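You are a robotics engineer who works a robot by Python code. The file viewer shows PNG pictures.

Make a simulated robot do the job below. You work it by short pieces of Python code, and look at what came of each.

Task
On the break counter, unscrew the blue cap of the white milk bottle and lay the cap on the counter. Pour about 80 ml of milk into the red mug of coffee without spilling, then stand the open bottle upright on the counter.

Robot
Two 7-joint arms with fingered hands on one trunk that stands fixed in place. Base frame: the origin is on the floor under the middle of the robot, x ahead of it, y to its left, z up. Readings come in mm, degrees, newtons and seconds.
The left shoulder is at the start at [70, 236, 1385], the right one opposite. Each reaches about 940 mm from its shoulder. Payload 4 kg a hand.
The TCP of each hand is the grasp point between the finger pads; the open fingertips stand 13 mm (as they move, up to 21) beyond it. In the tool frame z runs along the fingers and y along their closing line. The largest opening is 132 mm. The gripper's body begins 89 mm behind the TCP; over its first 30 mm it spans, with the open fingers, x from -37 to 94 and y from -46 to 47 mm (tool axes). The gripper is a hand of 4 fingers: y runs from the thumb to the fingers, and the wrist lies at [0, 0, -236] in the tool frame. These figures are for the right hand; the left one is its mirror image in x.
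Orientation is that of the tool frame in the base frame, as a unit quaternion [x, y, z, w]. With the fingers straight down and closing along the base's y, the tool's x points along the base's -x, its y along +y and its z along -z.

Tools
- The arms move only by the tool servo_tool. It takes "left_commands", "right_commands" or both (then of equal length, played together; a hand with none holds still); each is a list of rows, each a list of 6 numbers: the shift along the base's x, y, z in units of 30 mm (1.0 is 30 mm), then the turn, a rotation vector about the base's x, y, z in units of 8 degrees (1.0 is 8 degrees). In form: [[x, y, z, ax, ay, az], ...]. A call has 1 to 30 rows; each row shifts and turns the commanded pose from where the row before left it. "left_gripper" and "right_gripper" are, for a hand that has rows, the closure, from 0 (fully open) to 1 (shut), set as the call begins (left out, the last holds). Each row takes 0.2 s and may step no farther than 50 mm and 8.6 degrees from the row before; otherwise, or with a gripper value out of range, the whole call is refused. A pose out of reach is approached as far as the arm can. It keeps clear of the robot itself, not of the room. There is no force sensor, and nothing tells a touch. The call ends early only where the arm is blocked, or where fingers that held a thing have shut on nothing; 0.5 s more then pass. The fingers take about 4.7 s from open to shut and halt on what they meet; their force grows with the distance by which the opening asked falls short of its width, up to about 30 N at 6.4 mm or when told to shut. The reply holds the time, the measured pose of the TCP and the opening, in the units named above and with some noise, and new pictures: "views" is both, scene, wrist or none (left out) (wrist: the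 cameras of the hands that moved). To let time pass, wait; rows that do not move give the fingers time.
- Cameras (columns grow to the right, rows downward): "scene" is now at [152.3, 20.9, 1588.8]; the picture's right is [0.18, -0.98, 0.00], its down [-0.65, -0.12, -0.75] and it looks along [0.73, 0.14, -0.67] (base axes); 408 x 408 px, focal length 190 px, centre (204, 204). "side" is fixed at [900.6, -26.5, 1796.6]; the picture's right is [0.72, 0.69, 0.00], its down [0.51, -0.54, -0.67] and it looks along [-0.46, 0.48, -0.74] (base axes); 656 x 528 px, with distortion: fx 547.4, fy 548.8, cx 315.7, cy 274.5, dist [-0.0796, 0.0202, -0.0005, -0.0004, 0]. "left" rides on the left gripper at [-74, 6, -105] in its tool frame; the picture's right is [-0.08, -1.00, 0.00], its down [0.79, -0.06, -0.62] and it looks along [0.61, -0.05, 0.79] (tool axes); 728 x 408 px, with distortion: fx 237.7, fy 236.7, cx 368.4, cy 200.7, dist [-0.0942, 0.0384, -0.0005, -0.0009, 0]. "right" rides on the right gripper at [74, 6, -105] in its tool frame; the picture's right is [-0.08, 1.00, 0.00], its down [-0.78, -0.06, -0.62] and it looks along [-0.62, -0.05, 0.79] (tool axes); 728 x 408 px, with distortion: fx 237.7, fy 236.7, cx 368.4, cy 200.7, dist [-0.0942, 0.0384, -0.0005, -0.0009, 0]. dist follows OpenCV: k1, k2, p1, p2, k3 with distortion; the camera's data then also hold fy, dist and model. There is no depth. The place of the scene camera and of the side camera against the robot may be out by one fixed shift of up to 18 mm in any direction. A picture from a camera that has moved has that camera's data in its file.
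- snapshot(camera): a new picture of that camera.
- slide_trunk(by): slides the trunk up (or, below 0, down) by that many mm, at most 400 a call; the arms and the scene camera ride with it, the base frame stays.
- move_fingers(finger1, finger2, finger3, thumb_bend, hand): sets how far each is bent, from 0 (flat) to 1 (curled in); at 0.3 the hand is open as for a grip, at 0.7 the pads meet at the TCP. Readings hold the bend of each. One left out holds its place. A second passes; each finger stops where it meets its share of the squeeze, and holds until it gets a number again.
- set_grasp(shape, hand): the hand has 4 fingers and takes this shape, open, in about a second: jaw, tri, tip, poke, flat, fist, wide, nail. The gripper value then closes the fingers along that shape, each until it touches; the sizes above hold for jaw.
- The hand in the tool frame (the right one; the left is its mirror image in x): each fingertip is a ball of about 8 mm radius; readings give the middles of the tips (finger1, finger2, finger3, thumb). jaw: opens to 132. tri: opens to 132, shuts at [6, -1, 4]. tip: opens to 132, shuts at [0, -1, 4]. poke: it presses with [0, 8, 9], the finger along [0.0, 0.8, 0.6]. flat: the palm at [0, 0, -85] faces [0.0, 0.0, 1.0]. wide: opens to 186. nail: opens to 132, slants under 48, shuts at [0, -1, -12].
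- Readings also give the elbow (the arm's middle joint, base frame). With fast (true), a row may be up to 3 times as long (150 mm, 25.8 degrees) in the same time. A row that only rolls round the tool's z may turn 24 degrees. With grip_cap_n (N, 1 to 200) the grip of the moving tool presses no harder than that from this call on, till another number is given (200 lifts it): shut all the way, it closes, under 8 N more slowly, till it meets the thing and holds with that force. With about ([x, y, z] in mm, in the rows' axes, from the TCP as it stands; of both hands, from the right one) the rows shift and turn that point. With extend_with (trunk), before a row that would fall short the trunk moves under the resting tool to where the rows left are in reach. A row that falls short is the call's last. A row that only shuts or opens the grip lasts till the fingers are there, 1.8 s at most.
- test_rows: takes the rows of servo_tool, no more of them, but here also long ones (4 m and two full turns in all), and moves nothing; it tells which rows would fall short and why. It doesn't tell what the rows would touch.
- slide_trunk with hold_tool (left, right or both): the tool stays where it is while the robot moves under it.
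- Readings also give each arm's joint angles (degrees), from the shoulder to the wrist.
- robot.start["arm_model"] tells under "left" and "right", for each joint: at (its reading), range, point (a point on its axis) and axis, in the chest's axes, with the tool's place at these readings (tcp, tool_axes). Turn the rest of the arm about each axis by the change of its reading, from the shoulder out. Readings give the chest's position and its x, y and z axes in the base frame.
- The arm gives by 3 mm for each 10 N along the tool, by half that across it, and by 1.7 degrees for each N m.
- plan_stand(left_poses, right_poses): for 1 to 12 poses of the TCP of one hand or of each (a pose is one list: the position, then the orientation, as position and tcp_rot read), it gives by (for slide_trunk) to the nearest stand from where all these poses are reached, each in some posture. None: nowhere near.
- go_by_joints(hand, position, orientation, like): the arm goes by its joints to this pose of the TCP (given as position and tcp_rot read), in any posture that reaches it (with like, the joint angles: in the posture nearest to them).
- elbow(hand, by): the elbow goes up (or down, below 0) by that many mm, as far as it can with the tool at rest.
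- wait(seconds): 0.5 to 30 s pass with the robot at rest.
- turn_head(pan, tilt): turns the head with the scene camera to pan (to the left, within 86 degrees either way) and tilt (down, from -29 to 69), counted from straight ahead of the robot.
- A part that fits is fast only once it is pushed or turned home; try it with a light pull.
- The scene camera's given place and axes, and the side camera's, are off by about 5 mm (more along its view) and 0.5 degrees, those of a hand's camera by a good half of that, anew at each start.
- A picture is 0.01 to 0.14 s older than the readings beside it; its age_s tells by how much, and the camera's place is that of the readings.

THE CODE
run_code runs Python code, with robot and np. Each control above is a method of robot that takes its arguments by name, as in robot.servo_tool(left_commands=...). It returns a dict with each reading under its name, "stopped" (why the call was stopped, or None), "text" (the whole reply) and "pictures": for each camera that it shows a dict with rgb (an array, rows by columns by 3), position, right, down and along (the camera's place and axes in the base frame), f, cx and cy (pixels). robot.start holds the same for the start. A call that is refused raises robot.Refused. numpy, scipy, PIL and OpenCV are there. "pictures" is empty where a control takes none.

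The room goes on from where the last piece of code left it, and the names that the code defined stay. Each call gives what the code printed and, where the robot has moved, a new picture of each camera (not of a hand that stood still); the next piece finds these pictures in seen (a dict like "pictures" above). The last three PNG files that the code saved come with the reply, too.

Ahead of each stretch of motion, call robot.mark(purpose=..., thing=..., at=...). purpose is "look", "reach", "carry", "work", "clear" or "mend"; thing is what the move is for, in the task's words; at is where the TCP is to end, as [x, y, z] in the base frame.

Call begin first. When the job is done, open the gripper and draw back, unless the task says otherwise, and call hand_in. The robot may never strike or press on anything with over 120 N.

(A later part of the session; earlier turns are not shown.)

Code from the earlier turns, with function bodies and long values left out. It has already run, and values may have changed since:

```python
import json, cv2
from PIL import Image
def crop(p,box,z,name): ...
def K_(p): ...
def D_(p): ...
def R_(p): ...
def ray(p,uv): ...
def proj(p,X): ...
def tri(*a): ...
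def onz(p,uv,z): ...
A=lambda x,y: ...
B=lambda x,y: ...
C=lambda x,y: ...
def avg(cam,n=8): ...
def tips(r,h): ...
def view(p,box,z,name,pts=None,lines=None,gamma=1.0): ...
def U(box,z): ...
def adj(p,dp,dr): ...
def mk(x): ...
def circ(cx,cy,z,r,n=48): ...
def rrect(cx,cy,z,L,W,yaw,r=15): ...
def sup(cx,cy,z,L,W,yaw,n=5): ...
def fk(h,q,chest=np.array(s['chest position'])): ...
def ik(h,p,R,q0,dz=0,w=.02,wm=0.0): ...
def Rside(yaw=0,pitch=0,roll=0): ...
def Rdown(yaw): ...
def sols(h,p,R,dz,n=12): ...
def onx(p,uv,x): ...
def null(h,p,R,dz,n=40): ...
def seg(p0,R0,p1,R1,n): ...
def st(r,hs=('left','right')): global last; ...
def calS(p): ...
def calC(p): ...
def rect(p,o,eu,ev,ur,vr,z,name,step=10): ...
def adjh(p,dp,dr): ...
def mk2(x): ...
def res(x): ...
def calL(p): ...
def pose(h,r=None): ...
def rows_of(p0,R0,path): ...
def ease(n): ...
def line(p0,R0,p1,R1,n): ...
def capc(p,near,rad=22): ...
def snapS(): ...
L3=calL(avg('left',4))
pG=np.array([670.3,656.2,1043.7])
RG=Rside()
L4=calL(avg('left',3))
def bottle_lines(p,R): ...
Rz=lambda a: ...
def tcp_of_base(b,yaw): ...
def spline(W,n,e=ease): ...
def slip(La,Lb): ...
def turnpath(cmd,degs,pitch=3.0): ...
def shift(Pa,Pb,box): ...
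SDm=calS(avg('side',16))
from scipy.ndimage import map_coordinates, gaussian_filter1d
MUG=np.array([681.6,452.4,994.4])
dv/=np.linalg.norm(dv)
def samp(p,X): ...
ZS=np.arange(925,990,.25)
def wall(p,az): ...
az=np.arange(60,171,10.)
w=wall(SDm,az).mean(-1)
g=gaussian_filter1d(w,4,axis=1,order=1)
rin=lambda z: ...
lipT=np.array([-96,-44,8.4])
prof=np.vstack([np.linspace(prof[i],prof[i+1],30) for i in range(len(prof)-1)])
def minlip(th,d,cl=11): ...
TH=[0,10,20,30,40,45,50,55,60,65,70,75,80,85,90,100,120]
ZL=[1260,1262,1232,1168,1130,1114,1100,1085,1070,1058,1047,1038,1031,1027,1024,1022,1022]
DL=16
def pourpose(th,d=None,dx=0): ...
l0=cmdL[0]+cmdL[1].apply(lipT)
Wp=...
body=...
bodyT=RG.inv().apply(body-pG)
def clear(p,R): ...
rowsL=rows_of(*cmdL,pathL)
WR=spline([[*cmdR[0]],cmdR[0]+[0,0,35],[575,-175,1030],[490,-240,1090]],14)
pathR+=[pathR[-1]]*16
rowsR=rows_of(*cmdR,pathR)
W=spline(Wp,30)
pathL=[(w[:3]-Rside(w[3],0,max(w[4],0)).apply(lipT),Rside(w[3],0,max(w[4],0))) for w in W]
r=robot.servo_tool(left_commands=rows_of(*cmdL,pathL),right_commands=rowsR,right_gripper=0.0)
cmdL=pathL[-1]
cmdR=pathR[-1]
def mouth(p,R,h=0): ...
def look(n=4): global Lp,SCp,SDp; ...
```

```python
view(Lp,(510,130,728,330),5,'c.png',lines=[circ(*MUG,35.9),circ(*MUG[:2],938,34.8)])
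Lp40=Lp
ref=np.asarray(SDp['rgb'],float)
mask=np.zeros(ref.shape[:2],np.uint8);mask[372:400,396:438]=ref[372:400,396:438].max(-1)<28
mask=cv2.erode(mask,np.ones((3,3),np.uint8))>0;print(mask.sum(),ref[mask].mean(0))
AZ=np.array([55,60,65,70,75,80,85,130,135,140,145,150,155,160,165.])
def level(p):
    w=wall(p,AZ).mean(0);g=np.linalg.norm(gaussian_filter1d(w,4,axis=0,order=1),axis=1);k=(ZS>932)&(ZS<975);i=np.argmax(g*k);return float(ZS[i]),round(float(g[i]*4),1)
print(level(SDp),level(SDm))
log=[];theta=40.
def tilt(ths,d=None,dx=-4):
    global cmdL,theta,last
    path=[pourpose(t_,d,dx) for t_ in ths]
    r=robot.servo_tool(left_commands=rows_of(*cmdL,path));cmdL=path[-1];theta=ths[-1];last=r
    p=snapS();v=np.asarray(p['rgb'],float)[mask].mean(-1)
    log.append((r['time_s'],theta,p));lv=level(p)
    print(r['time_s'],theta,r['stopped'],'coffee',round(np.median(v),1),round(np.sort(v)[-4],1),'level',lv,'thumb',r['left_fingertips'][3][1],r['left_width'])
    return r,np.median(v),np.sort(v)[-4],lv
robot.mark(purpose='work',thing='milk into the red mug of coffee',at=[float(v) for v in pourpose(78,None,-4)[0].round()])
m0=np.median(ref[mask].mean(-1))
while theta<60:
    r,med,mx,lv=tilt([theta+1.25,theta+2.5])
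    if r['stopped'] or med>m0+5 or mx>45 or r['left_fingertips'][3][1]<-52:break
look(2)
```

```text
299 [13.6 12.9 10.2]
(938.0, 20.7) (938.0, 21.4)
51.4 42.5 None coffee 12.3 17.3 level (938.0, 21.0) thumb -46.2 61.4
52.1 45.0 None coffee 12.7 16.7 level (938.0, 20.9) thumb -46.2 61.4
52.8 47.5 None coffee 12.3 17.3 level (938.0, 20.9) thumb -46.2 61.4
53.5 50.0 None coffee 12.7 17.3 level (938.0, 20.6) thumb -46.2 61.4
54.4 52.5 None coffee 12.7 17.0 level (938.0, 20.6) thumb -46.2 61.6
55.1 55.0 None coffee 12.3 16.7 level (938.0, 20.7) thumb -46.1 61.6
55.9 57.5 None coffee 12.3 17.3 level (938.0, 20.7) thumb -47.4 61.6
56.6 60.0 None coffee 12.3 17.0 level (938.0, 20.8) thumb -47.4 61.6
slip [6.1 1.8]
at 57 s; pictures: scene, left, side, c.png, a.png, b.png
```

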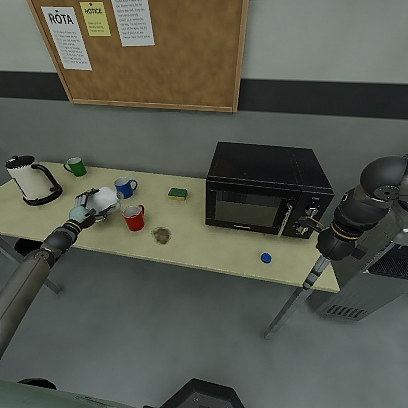

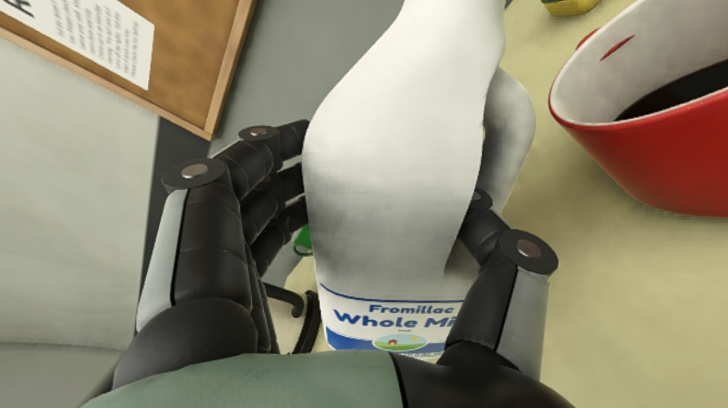

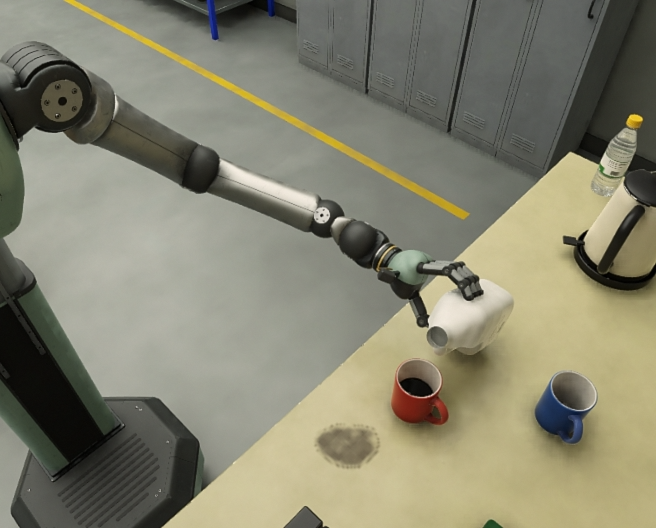

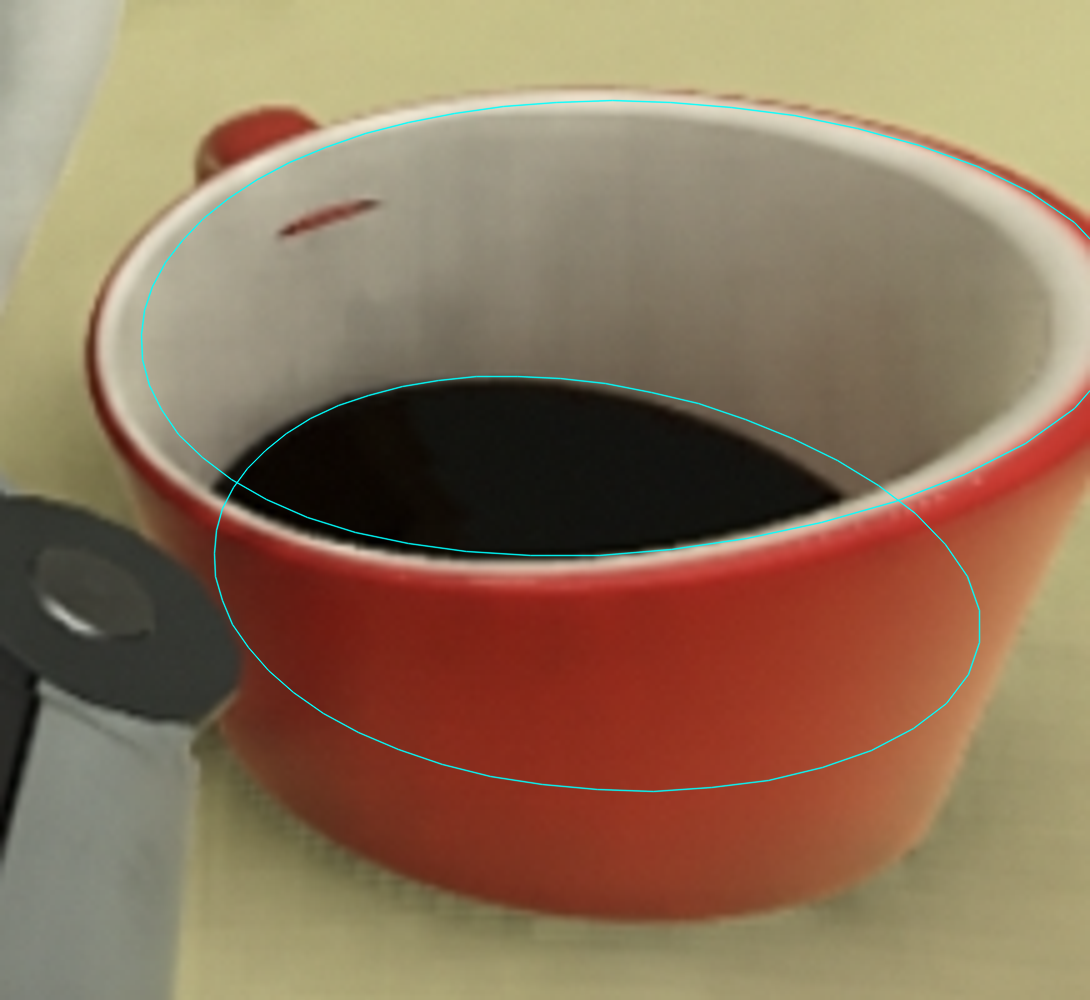

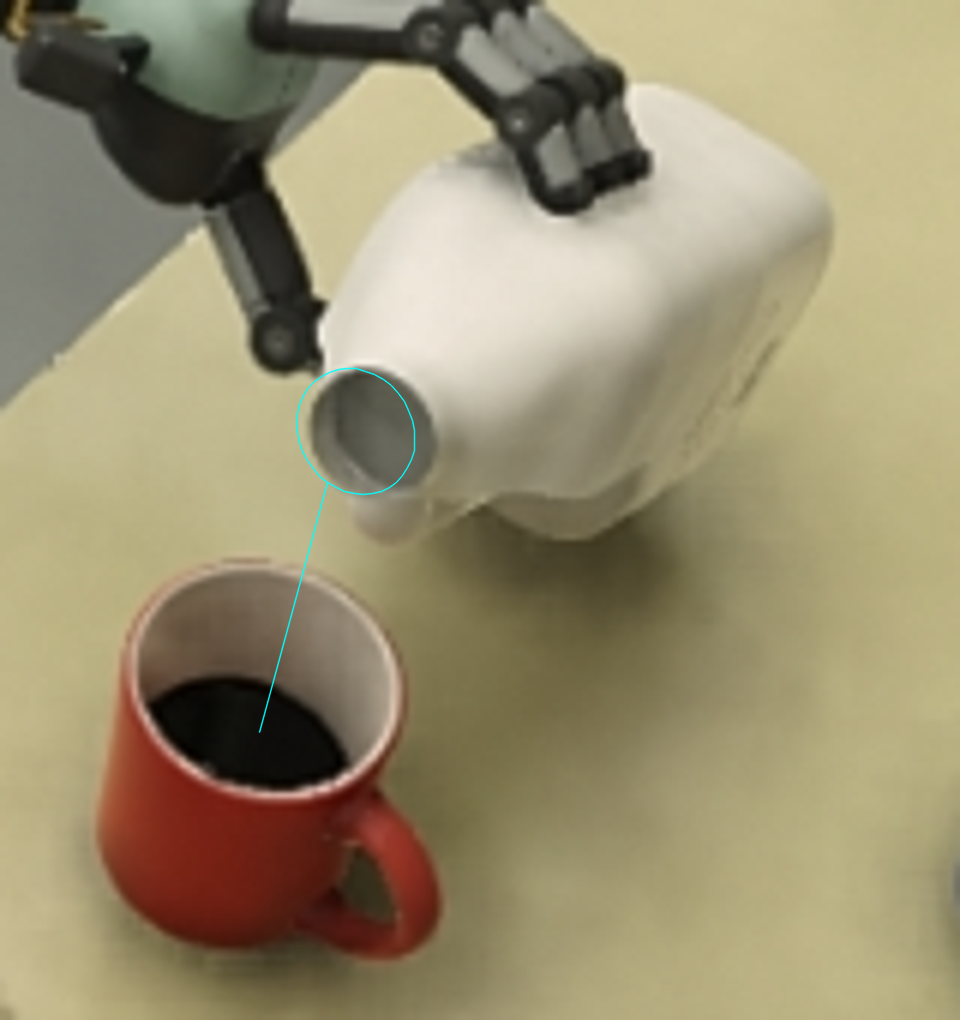

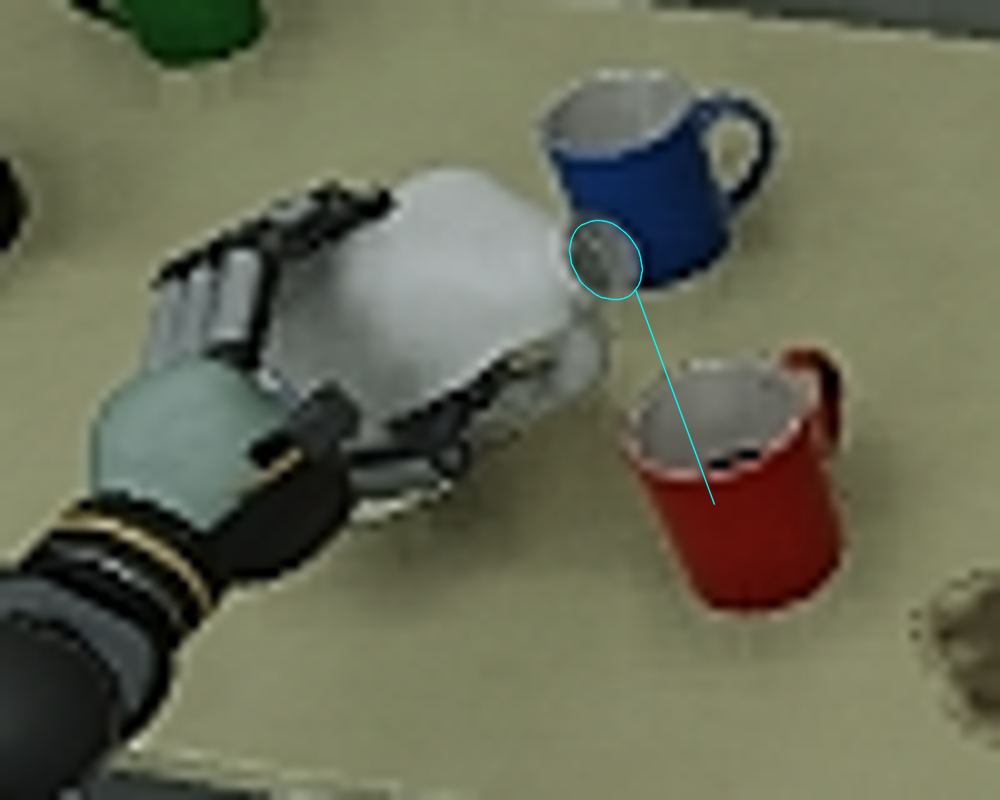

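```python
DL=14;Z0=938.0;ZT=959.2
def pour_loop(maxn=40):
    hist=[(log[-1][0],level(log[-1][2])[0])]
    for i in range(maxn):
        h=np.array(hist[-3:]);rate=np.polyfit(h[:,0],h[:,1],1)[0] if len(h)>1 else None
        if rate is not None and hist[-1][1]+max(rate,0)*0.8>=ZT:return 'full'
        step=0 if rate is None else (0.5 if rate<1.0 else 0.25 if rate<2.0 else 0 if rate<3.8 else -0.5)
        r,med,mx,lv=tilt([theta+step])
        if r['stopped'] or lv[1]<2.5 or lv[0]<hist[-1][1]-1.5 or lv[0]>hist[-1][1]+6:return 'unclear'
        hist.append((r['time_s'],lv[0]))
        if theta>th_on+4.5:return 'angle'
    return 'count'
flow=False
while theta<90:
    r,med,mx,lv=tilt([theta+1.5])
    if med>m0+5 or mx>40 or lv[0]>939.2:flow=True;break
    if r['stopped'] or r['left_fingertips'][3][1]<-53:break
n0=len(log)-1
if flow:
    th_on=theta;why=pour_loop();print(why);th_end=theta
    tilt([theta-3,theta-5.5,theta-7])
def sheet(ps,name,box=(385,320,465,410),z=4,cols=5):
    ims=[cv2.putText(cv2.resize(np.asarray(p['rgb']).astype(np.uint8)[box[1]:box[3],box[0]:box[2]],None,fx=z,fy=z,interpolation=cv2.INTER_CUBIC),f'{t_} {th}',(3,14),0,.5,(0,0,255)) for t_,th,p in ps]
    ims+=[ims[0]*0]*(-len(ims)%cols);Image.fromarray(np.vstack([np.hstack(ims[i:i+cols]) for i in range(0,len(ims),cols)])).save(name)
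sel=log[n0-1:];sel=sel if len(sel)<=15 else [sel[int(i)] for i in np.linspace(0,len(sel)-1,15).round()]
sheet(sel,'c.png');look(4);print(level(SDp))
```

```text
57.3 61.5 None coffee 12.7 17.3 level (938.0, 20.7) thumb -47.4 61.6
58.0 63.0 None coffee 12.3 17.0 level (938.0, 20.5) thumb -47.4 61.6
58.6 64.5 None coffee 12.7 17.0 level (938.0, 20.6) thumb -47.4 61.6
59.1 66.0 None coffee 12.7 16.7 level (938.0, 20.4) thumb -47.4 61.6
59.5 67.5 None coffee 12.7 17.3 level (938.0, 20.4) thumb -47.4 61.6
60.0 69.0 None coffee 12.3 17.3 level (938.0, 20.3) thumb -47.4 61.6
60.6 70.5 None coffee 12.7 16.7 level (938.0, 20.6) thumb -47.4 61.6
61.3 72.0 None coffee 12.3 16.7 level (938.0, 20.6) thumb -47.4 61.6
61.6 73.5 None coffee 12.7 17.0 level (938.0, 20.4) thumb -47.4 61.6
62.0 75.0 None coffee 12.7 17.3 level (938.0, 20.4) thumb -47.4 61.6
62.6 76.5 None coffee 12.7 17.0 level (938.0, 20.3) thumb -47.4 61.6
63.2 78.0 None coffee 12.3 17.0 level (938.0, 20.3) thumb -47.4 61.6
63.9 79.5 None coffee 12.3 17.0 level (938.0, 20.4) thumb -47.4 61.6
64.3 81.0 None coffee 12.7 16.7 level (938.0, 20.3) thumb -47.4 61.6
64.8 82.5 None coffee 12.3 16.7 level (938.0, 20.3) thumb -47.4 61.6
65.5 84.0 None coffee 12.3 17.3 level (938.0, 20.2) thumb -47.4 61.6
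66.1 85.5 None coffee 12.3 17.7 level (938.0, 20.4) thumb -47.4 62.0
66.7 87.0 None coffee 12.7 17.7 level (938.0, 20.3) thumb -47.1 61.3
67.5 88.5 None coffee 12.3 17.0 level (938.0, 20.0) thumb -47.1 61.3
68.2 90.0 None coffee 12.3 17.0 level (938.0, 20.1) thumb -47.1 61.3
slip [ 1.3 -0.6]
(938.0, 20.1)
at 69 s; pictures: scene, left, side, c.png, a.png, b.png
```

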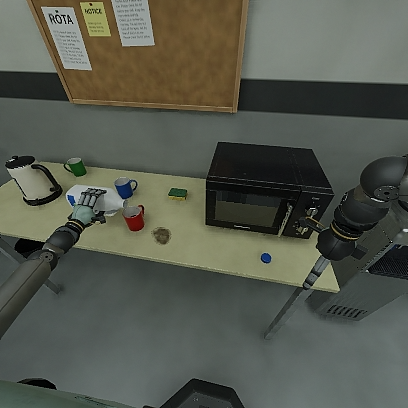

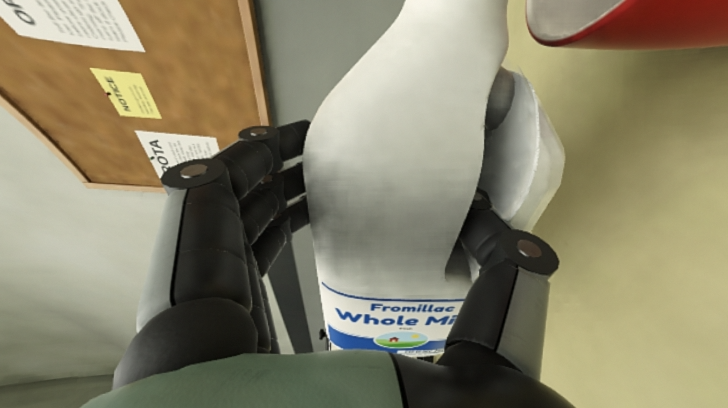

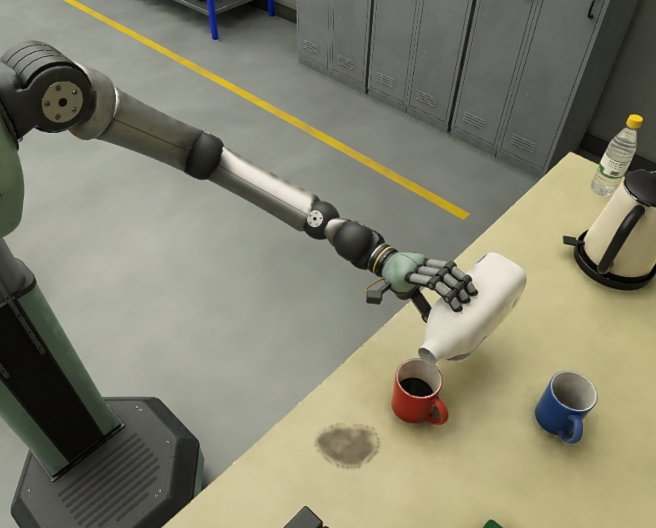

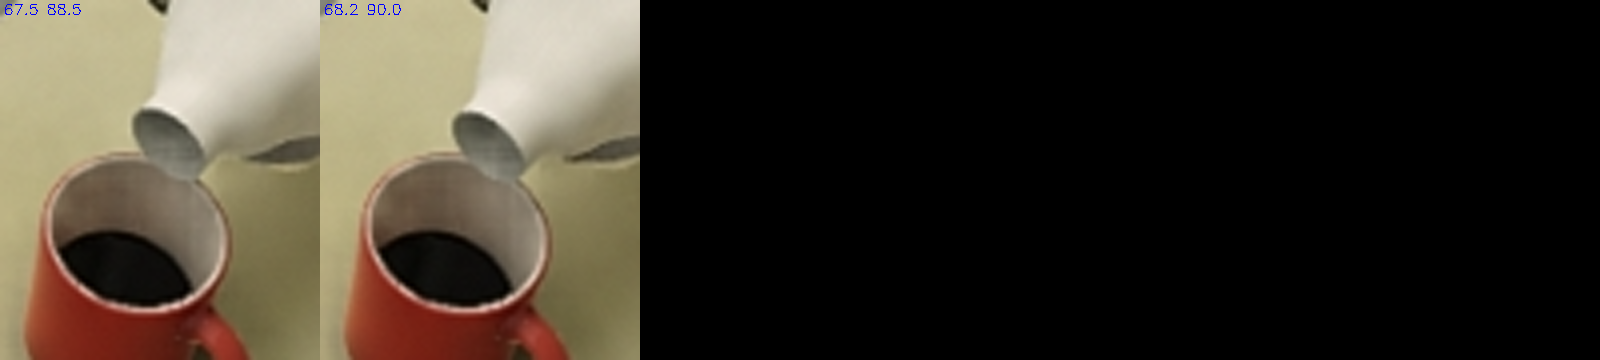

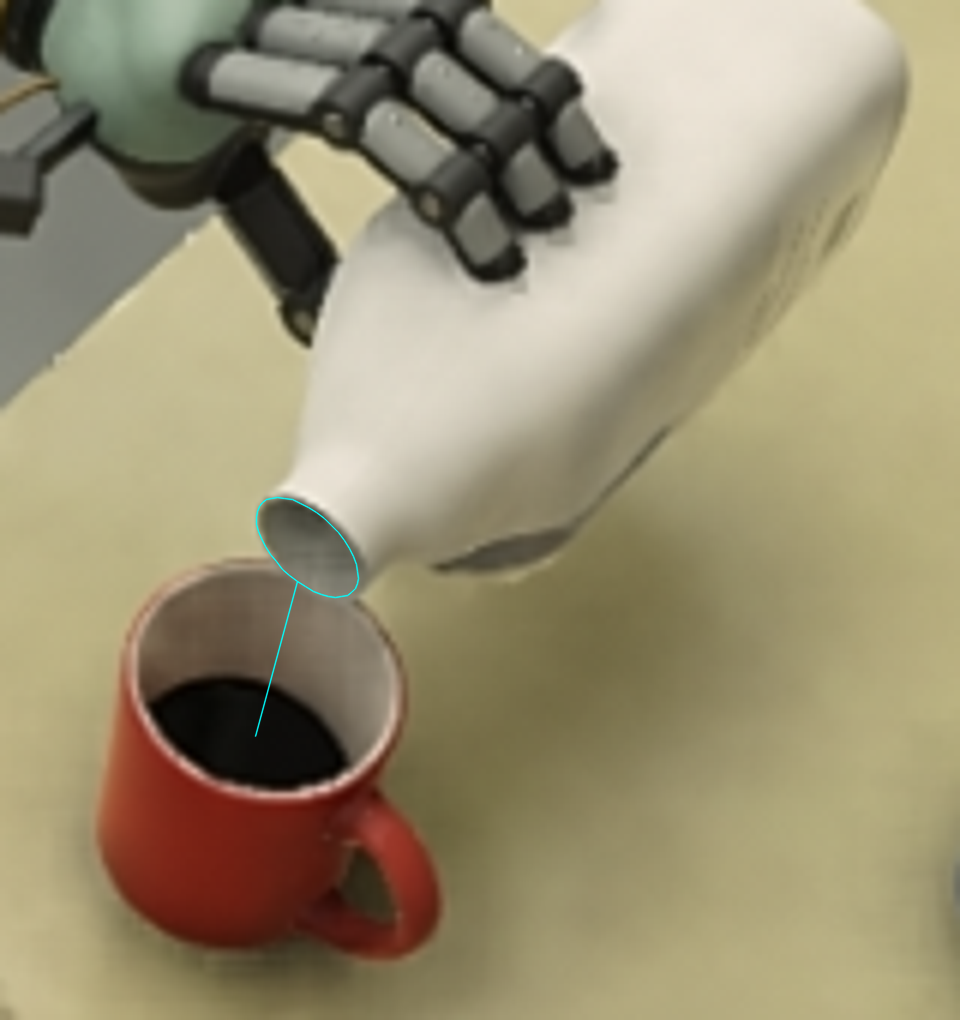

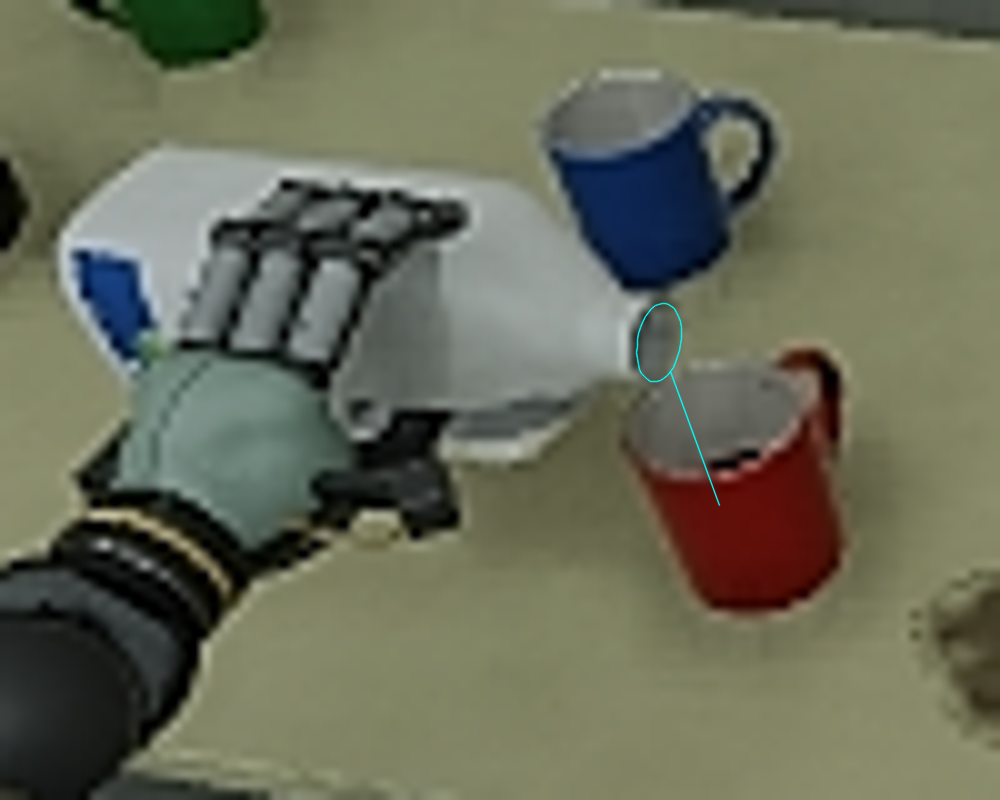

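```python
Lp90=Lp;DL=13
tilt.__defaults__=(None,-2.5)
robot.mark(purpose='work',thing='milk into the red mug of coffee',at=[float(v) for v in pourpose(97,None,-2.5)[0].round()])
flow=False
while theta<104:
    r,med,mx,lv=tilt([theta+1.0])
    if med>m0+5 or mx>40 or lv[0]>939.2:flow=True;break
    if r['stopped'] or r['left_fingertips'][3][1]<-53:break
n0=len(log)-1
if flow:
    th_on=theta+2;why=pour_loop();print(why);th_end=theta
    tilt([theta-3,theta-5.5,theta-7])
sel=log[n0-1:];sel=sel if len(sel)<=15 else [sel[int(i)] for i in np.linspace(0,len(sel)-1,15).round()]
sheet(sel,'c.png');look(4);print(level(SDp))
```

```text
69.4 91.0 None coffee 12.7 17.0 level (938.0, 20.0) thumb -47.1 61.3
70.1 92.0 None coffee 12.7 17.3 level (938.0, 19.9) thumb -47.1 61.3
71.0 93.0 None coffee 12.7 16.7 level (938.0, 20.0) thumb -47.1 61.3
71.6 94.0 None coffee 12.7 18.0 level (938.0, 20.1) thumb -47.1 61.3
72.3 95.0 None coffee 12.3 17.3 level (938.0, 20.1) thumb -47.1 61.3
73.0 96.0 None coffee 12.3 17.0 level (938.0, 20.0) thumb -47.1 61.3
73.6 97.0 None coffee 12.7 17.0 level (938.0, 19.7) thumb -47.1 61.3
74.3 98.0 None coffee 30.3 145.0 level (938.5, 21.0) thumb -47.1 61.3
74.6 98.0 None coffee 52.7 163.7 level (938.75, 20.9) thumb -47.1 61.3
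75.3 98.5 None coffee 36.0 132.7 level (942.0, 14.7) thumb -47.1 61.3
75.6 98.5 None coffee 35.0 182.3 level (940.5, 15.6) thumb -47.1 61.3
75.9 98.5 None coffee 26.7 115.0 level (941.75, 21.0) thumb -47.1 61.3
76.7 99.0 None coffee 71.7 150.7 level (947.0, 5.3) thumb -47.1 61.3
77.3 98.5 None coffee 61.3 149.0 level (945.75, 9.1) thumb -47.1 61.3
77.7 98.5 None coffee 84.3 116.0 level (946.75, 7.7) thumb -47.1 61.3
78.2 99.0 None coffee 78.3 185.0 level (947.5, 4.0) thumb -47.1 61.3
78.5 99.25 None coffee 72.0 113.3 level (948.0, 5.0) thumb -47.1 61.3
78.8 99.5 None coffee 78.3 159.7 level (943.75, 7.3) thumb -47.1 61.3
unclear
79.8 92.5 None coffee 100.3 118.3 level (932.25, 7.0) thumb -47.1 61.3
slip [ 7.4 -0.1]
(949.0, 7.2)
at 81 s; pictures: scene, left, side, c.png, a.png, b.png
```

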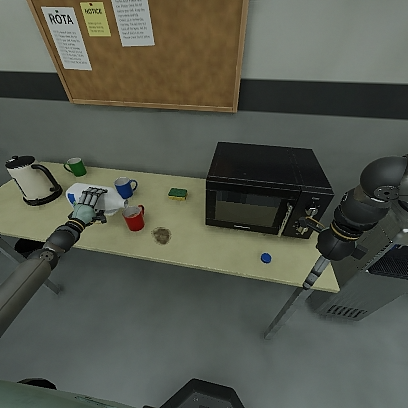

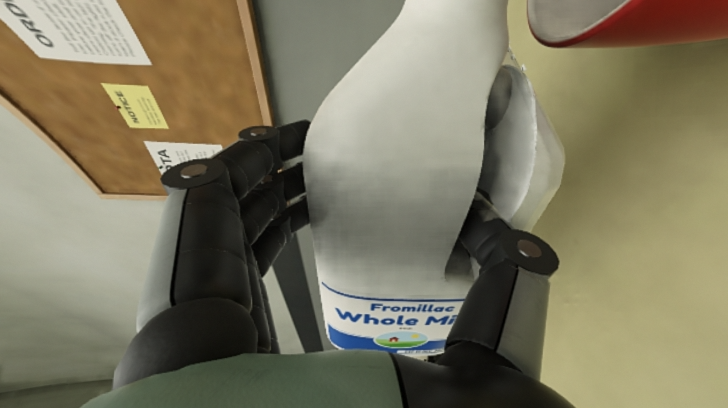

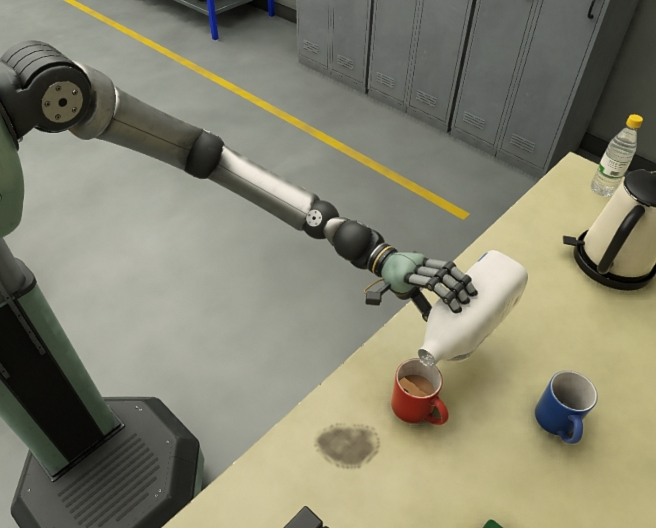

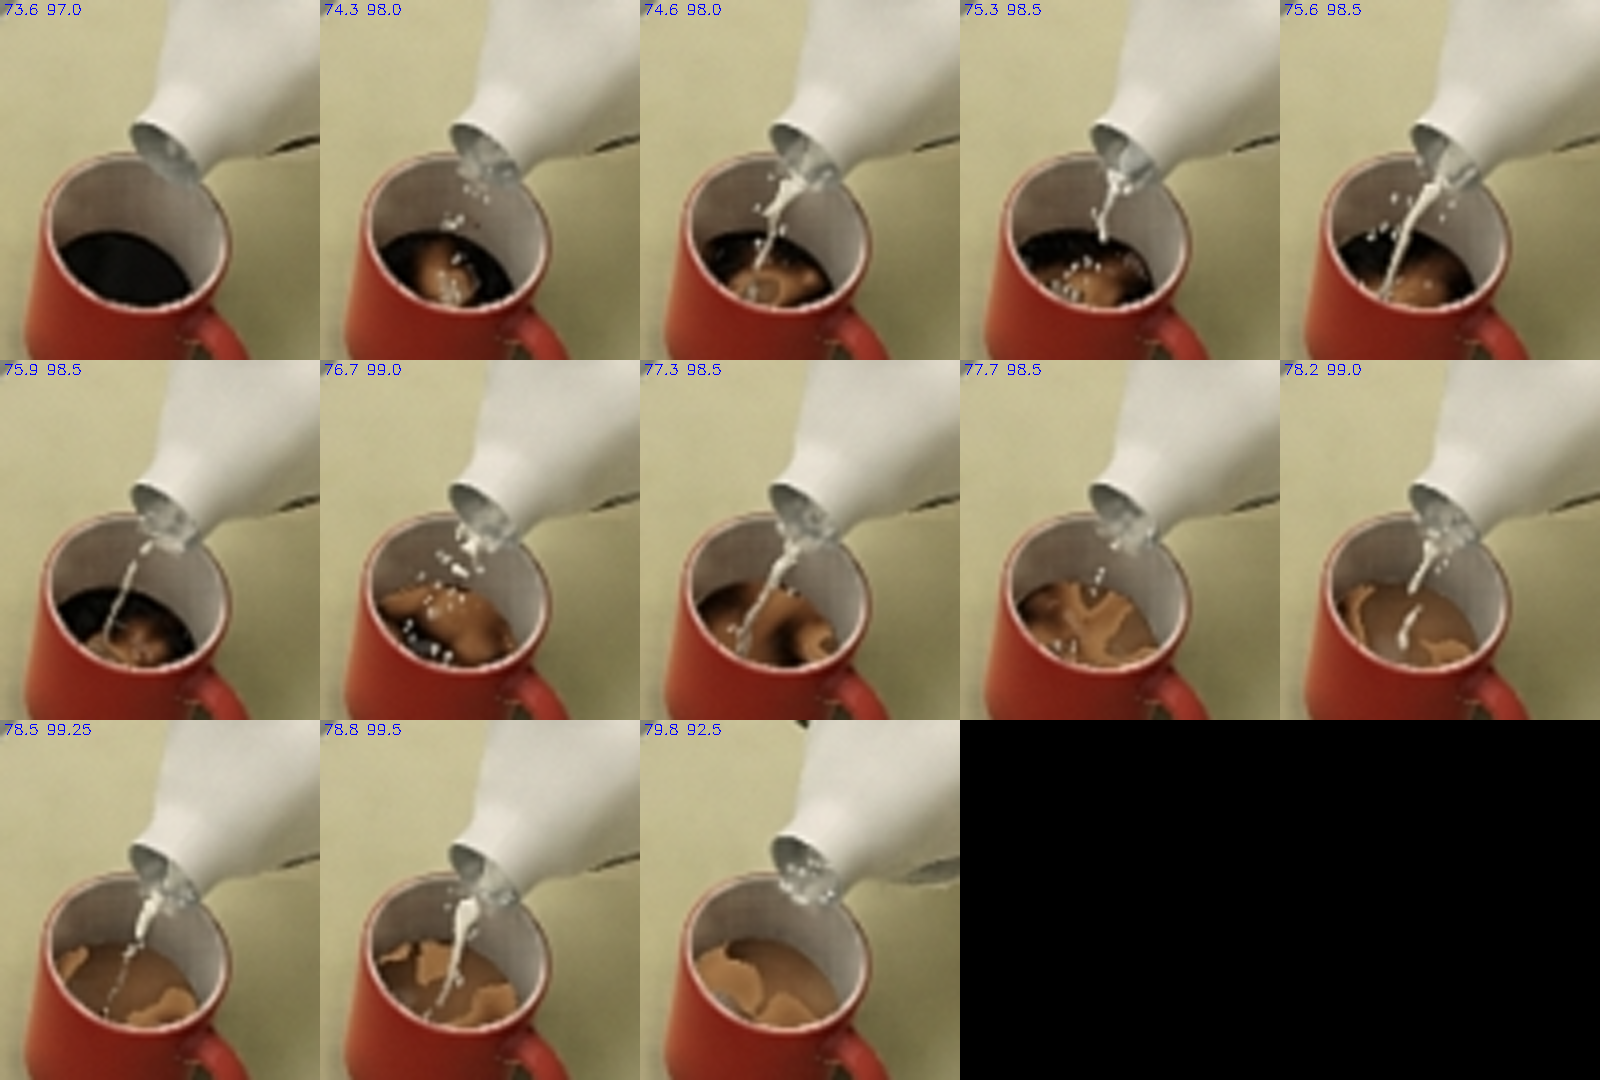

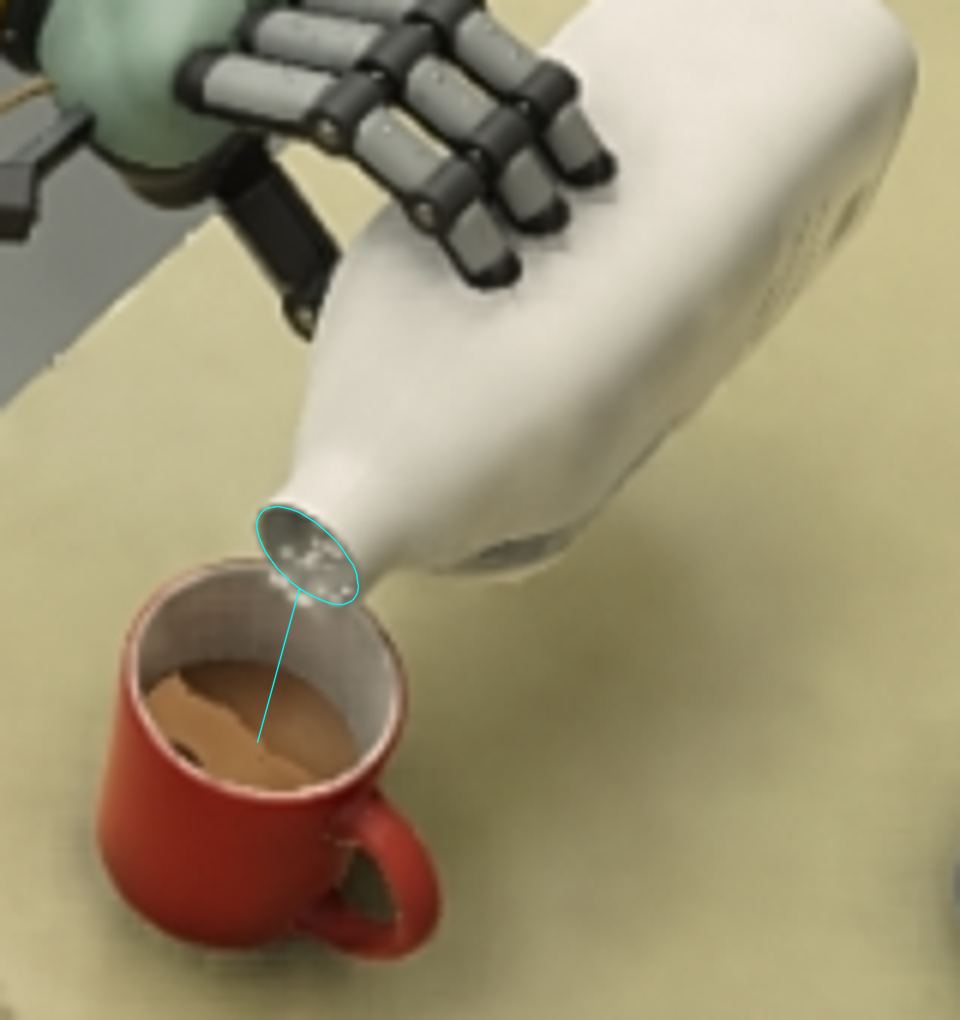

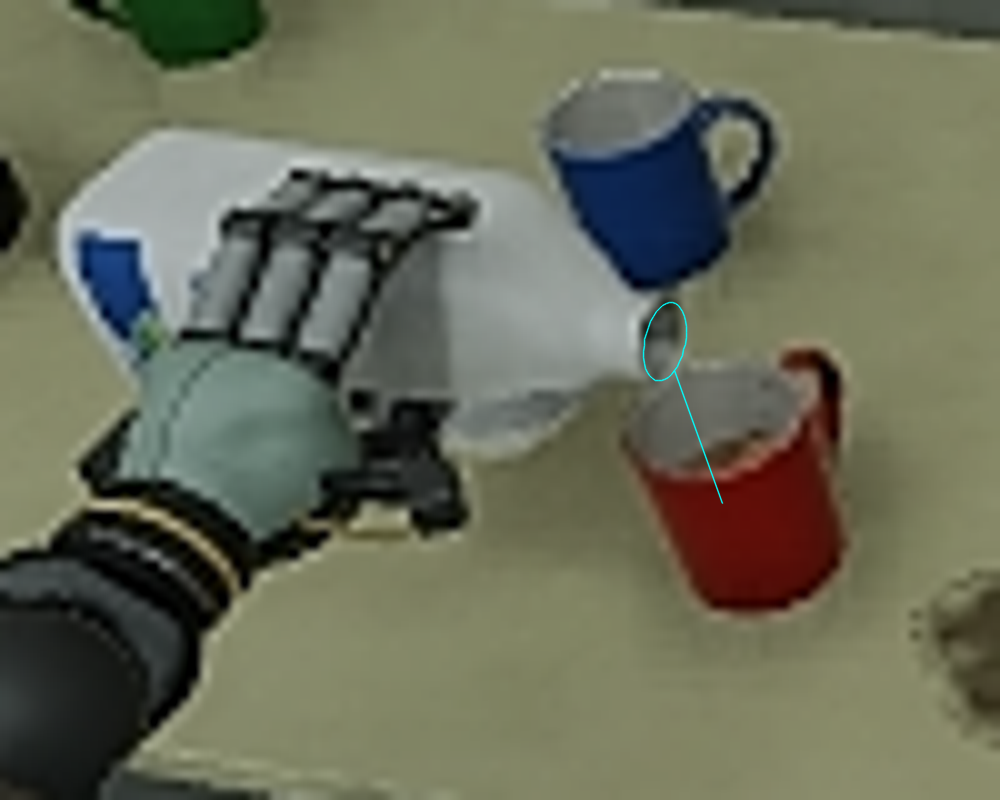

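```python
AZ2=np.arange(45,160,5.)
def level2(p,verbose=False):
    w=wall(p,AZ2);wb=w[...,2];sat=(w[...,0]-w[...,2])/(w[...,0]+w[...,2]+10)
    k=(ZS>943)&(ZS<972)
    g1=-gaussian_filter1d(sat,5,axis=1,order=1);g2=gaussian_filter1d(wb,5,axis=1,order=1)
    z1=ZS[np.argmax(np.median(g1,0)*k)];z2=ZS[np.argmax(np.median(g2,0)*k)]
    if verbose:print(ZS[np.argmax(g1*k,1)],ZS[np.argmax(g2*k,1)])
    return float(z1),float(z2),round(float((np.median(g1,0)*k).max()*400),1),round(float((np.median(g2,0)*k).max()*4),1)
for t_,th,p in log[-8:]:print(t_,th,level2(p))
print(level2(SDp,True))
w=wall(SDm,AZ2)[...,2];print(ZS[np.argmax(gaussian_filter1d(w,5,axis=1,order=1)*(ZS<970),1)])
view(SDp,(388,345,452,409),14,'a.png',lines=[circ(*MUG[:2],z,rin(z))[4:24] for z in(938,949,959.2)])
```

```text
75.9 98.5 (943.25, 943.25, 1.4, 8.0)
76.7 99.0 (945.25, 946.0, 3.1, 5.1)
77.3 98.5 (944.5, 945.25, 2.8, 4.6)
77.7 98.5 (944.75, 946.0, 2.7, 5.2)
78.2 99.0 (945.75, 947.0, 2.7, 4.5)
78.5 99.25 (947.0, 947.5, 2.8, 4.9)
78.8 99.5 (948.0, 948.0, 2.4, 4.9)
79.8 92.5 (948.75, 948.25, 3.1, 5.2)
[953.  948.5 948.8 948.5 948.2 948.5 948.  947.8 948.2 948.5 948.5 947.8 948.2 948.  948.  948.  947.5 947.  947.2 947.  948.  946.8 946. ] [957.8 949.2 950.  949.5 949.2 949.5 948.8 948.8 949.  949.  949.  948.8 949.5 949.  949.  948.8 948.  947.8 947.8 947.8 948.5 948.2 948. ]
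(948.0, 948.0, 3.2, 5.5)
[934.5 928.2 937.5 937.8 938.  936.8 936.8 937.5 937.2 936.8 937.  937.  938.2 938.5 939.  938.5 938.2 938.2 938.2 938.5 938.2 939.  938. ]
at 81 s; pictures: a.png
```

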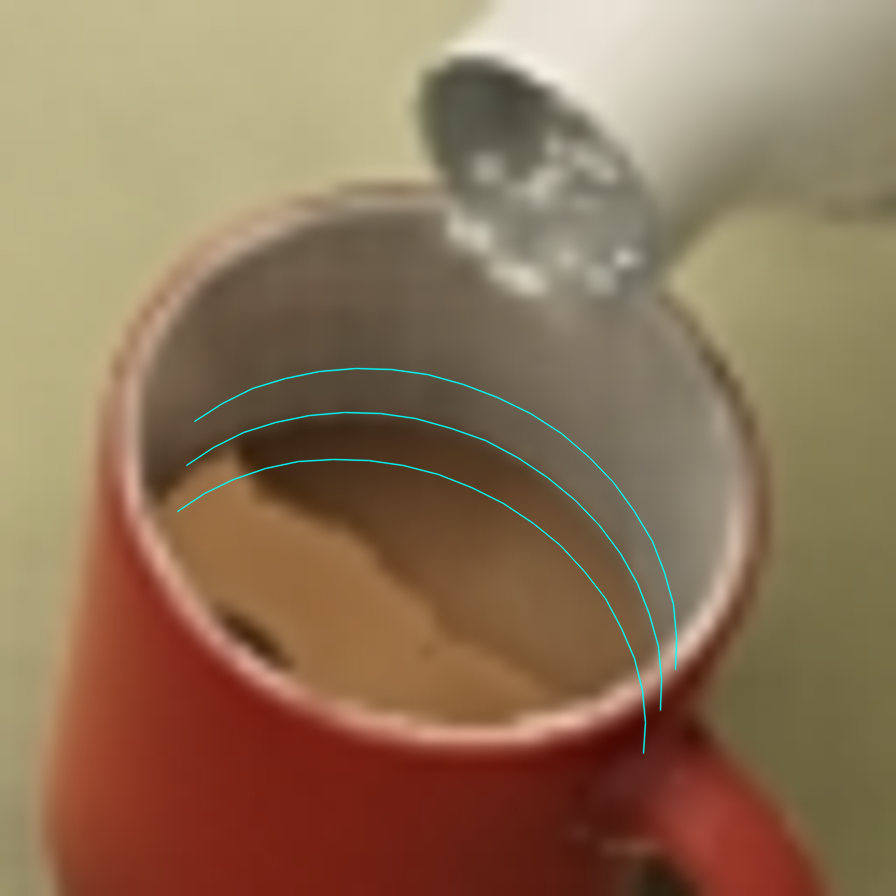

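```python
n1=len(log)
r,_,_,_=tilt([95,97,98.5,99.5]);ts=r['time_s'];hist=[]
for i in range(30):
    l=level2(log[-1][2]);z=(l[0]+l[1])/2 if abs(l[0]-l[1])<2.5 else l[0];hist.append((log[-1][0],z))
    h=np.array(hist[-5:]);k=np.polyfit(h[:,0]-h[-1,0],h[:,1],1) if len(h)>2 else [1.5,z]
    print('   ',l,np.round(k,1))
    if k[1]+max(k[0],0)*.5>=959.2 or log[-1][0]-ts>8.5 or r['stopped']:break
    r,_,_,_=tilt([min(theta+(0.3 if k[0]<1.4 else 0.12 if k[0]<2.5 else 0),103.5)])
tilt([theta-3,theta-6,theta-9,theta-11])
sel=log[n1:];sel=sel if len(sel)<=15 else [sel[int(i)] for i in np.linspace(0,len(sel)-1,15).round()]
sheet(sel,'c.png');look(4);print(level2(SDp,True))
view(SDp,(388,345,452,409),14,'b.png',lines=[circ(*MUG[:2],z,rin(z))[4:24] for z in(938,959.2)])
```

```text
83.3 99.5 None coffee 106.7 172.3 level (949.75, 6.5) thumb -47.1 61.3
    (949.25, 949.75, 2.5, 4.3) [  1.5 949.5]
83.7 99.62 None coffee 105.7 180.7 level (951.5, 7.3) thumb -47.1 61.3
    (949.75, 950.5, 2.8, 5.4) [  1.5 950.1]
84.1 99.74000000000001 None coffee 89.7 175.0 level (950.75, 6.2) thumb -47.1 61.3
    (950.0, 950.5, 2.7, 5.8) [  0.9 950.3]
84.7 100.04 None coffee 94.0 158.0 level (952.0, 6.7) thumb -47.1 61.3
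    (950.75, 952.25, 2.4, 4.9) [  1.4 951.4]
85.2 100.34 None coffee 98.0 168.3 level (953.75, 4.8) thumb -47.1 61.3
    (953.25, 954.0, 2.0, 3.4) [  2. 953.]
85.9 100.46000000000001 None coffee 98.3 158.0 level (956.75, 5.9) thumb -47.1 61.3
    (955.5, 956.75, 2.5, 4.4) [  2.8 955.7]
86.2 100.46000000000001 None coffee 105.7 145.7 level (956.75, 7.0) thumb -47.1 61.3
    (956.5, 956.75, 2.2, 4.3) [  3.2 956.8]
86.6 100.46000000000001 None coffee 106.3 146.3 level (956.25, 4.5) thumb -47.1 61.3
    (955.75, 956.75, 2.0, 3.5) [  2.7 957.2]
87.0 100.46000000000001 None coffee 113.3 161.0 level (944.25, 4.4) thumb -47.1 61.3
    (958.25, 958.75, 1.9, 3.2) [  2.4 958.2]
88.4 89.46000000000001 None coffee 119.3 134.7 level (959.5, 6.8) thumb -47.1 61.3
slip [ 7.4 -0. ]
[957.8 955.2 956.  958.8 958.5 958.8 957.5 957.  958.5 958.8 958.8 959.2 959.5 959.  959.5 959.2 960.  960.2 958.5 957.2 958.2 959.2 959. ] [958.2 955.  956.2 960.  959.5 959.2 958.  957.  959.  959.2 959.2 960.  960.2 959.5 960.  959.5 961.  960.8 959.2 957.8 958.8 959.8 960.5]
(959.75, 959.5, 1.9, 4.3)
at 89 s; pictures: scene, left, side, c.png, a.png, b.png
```

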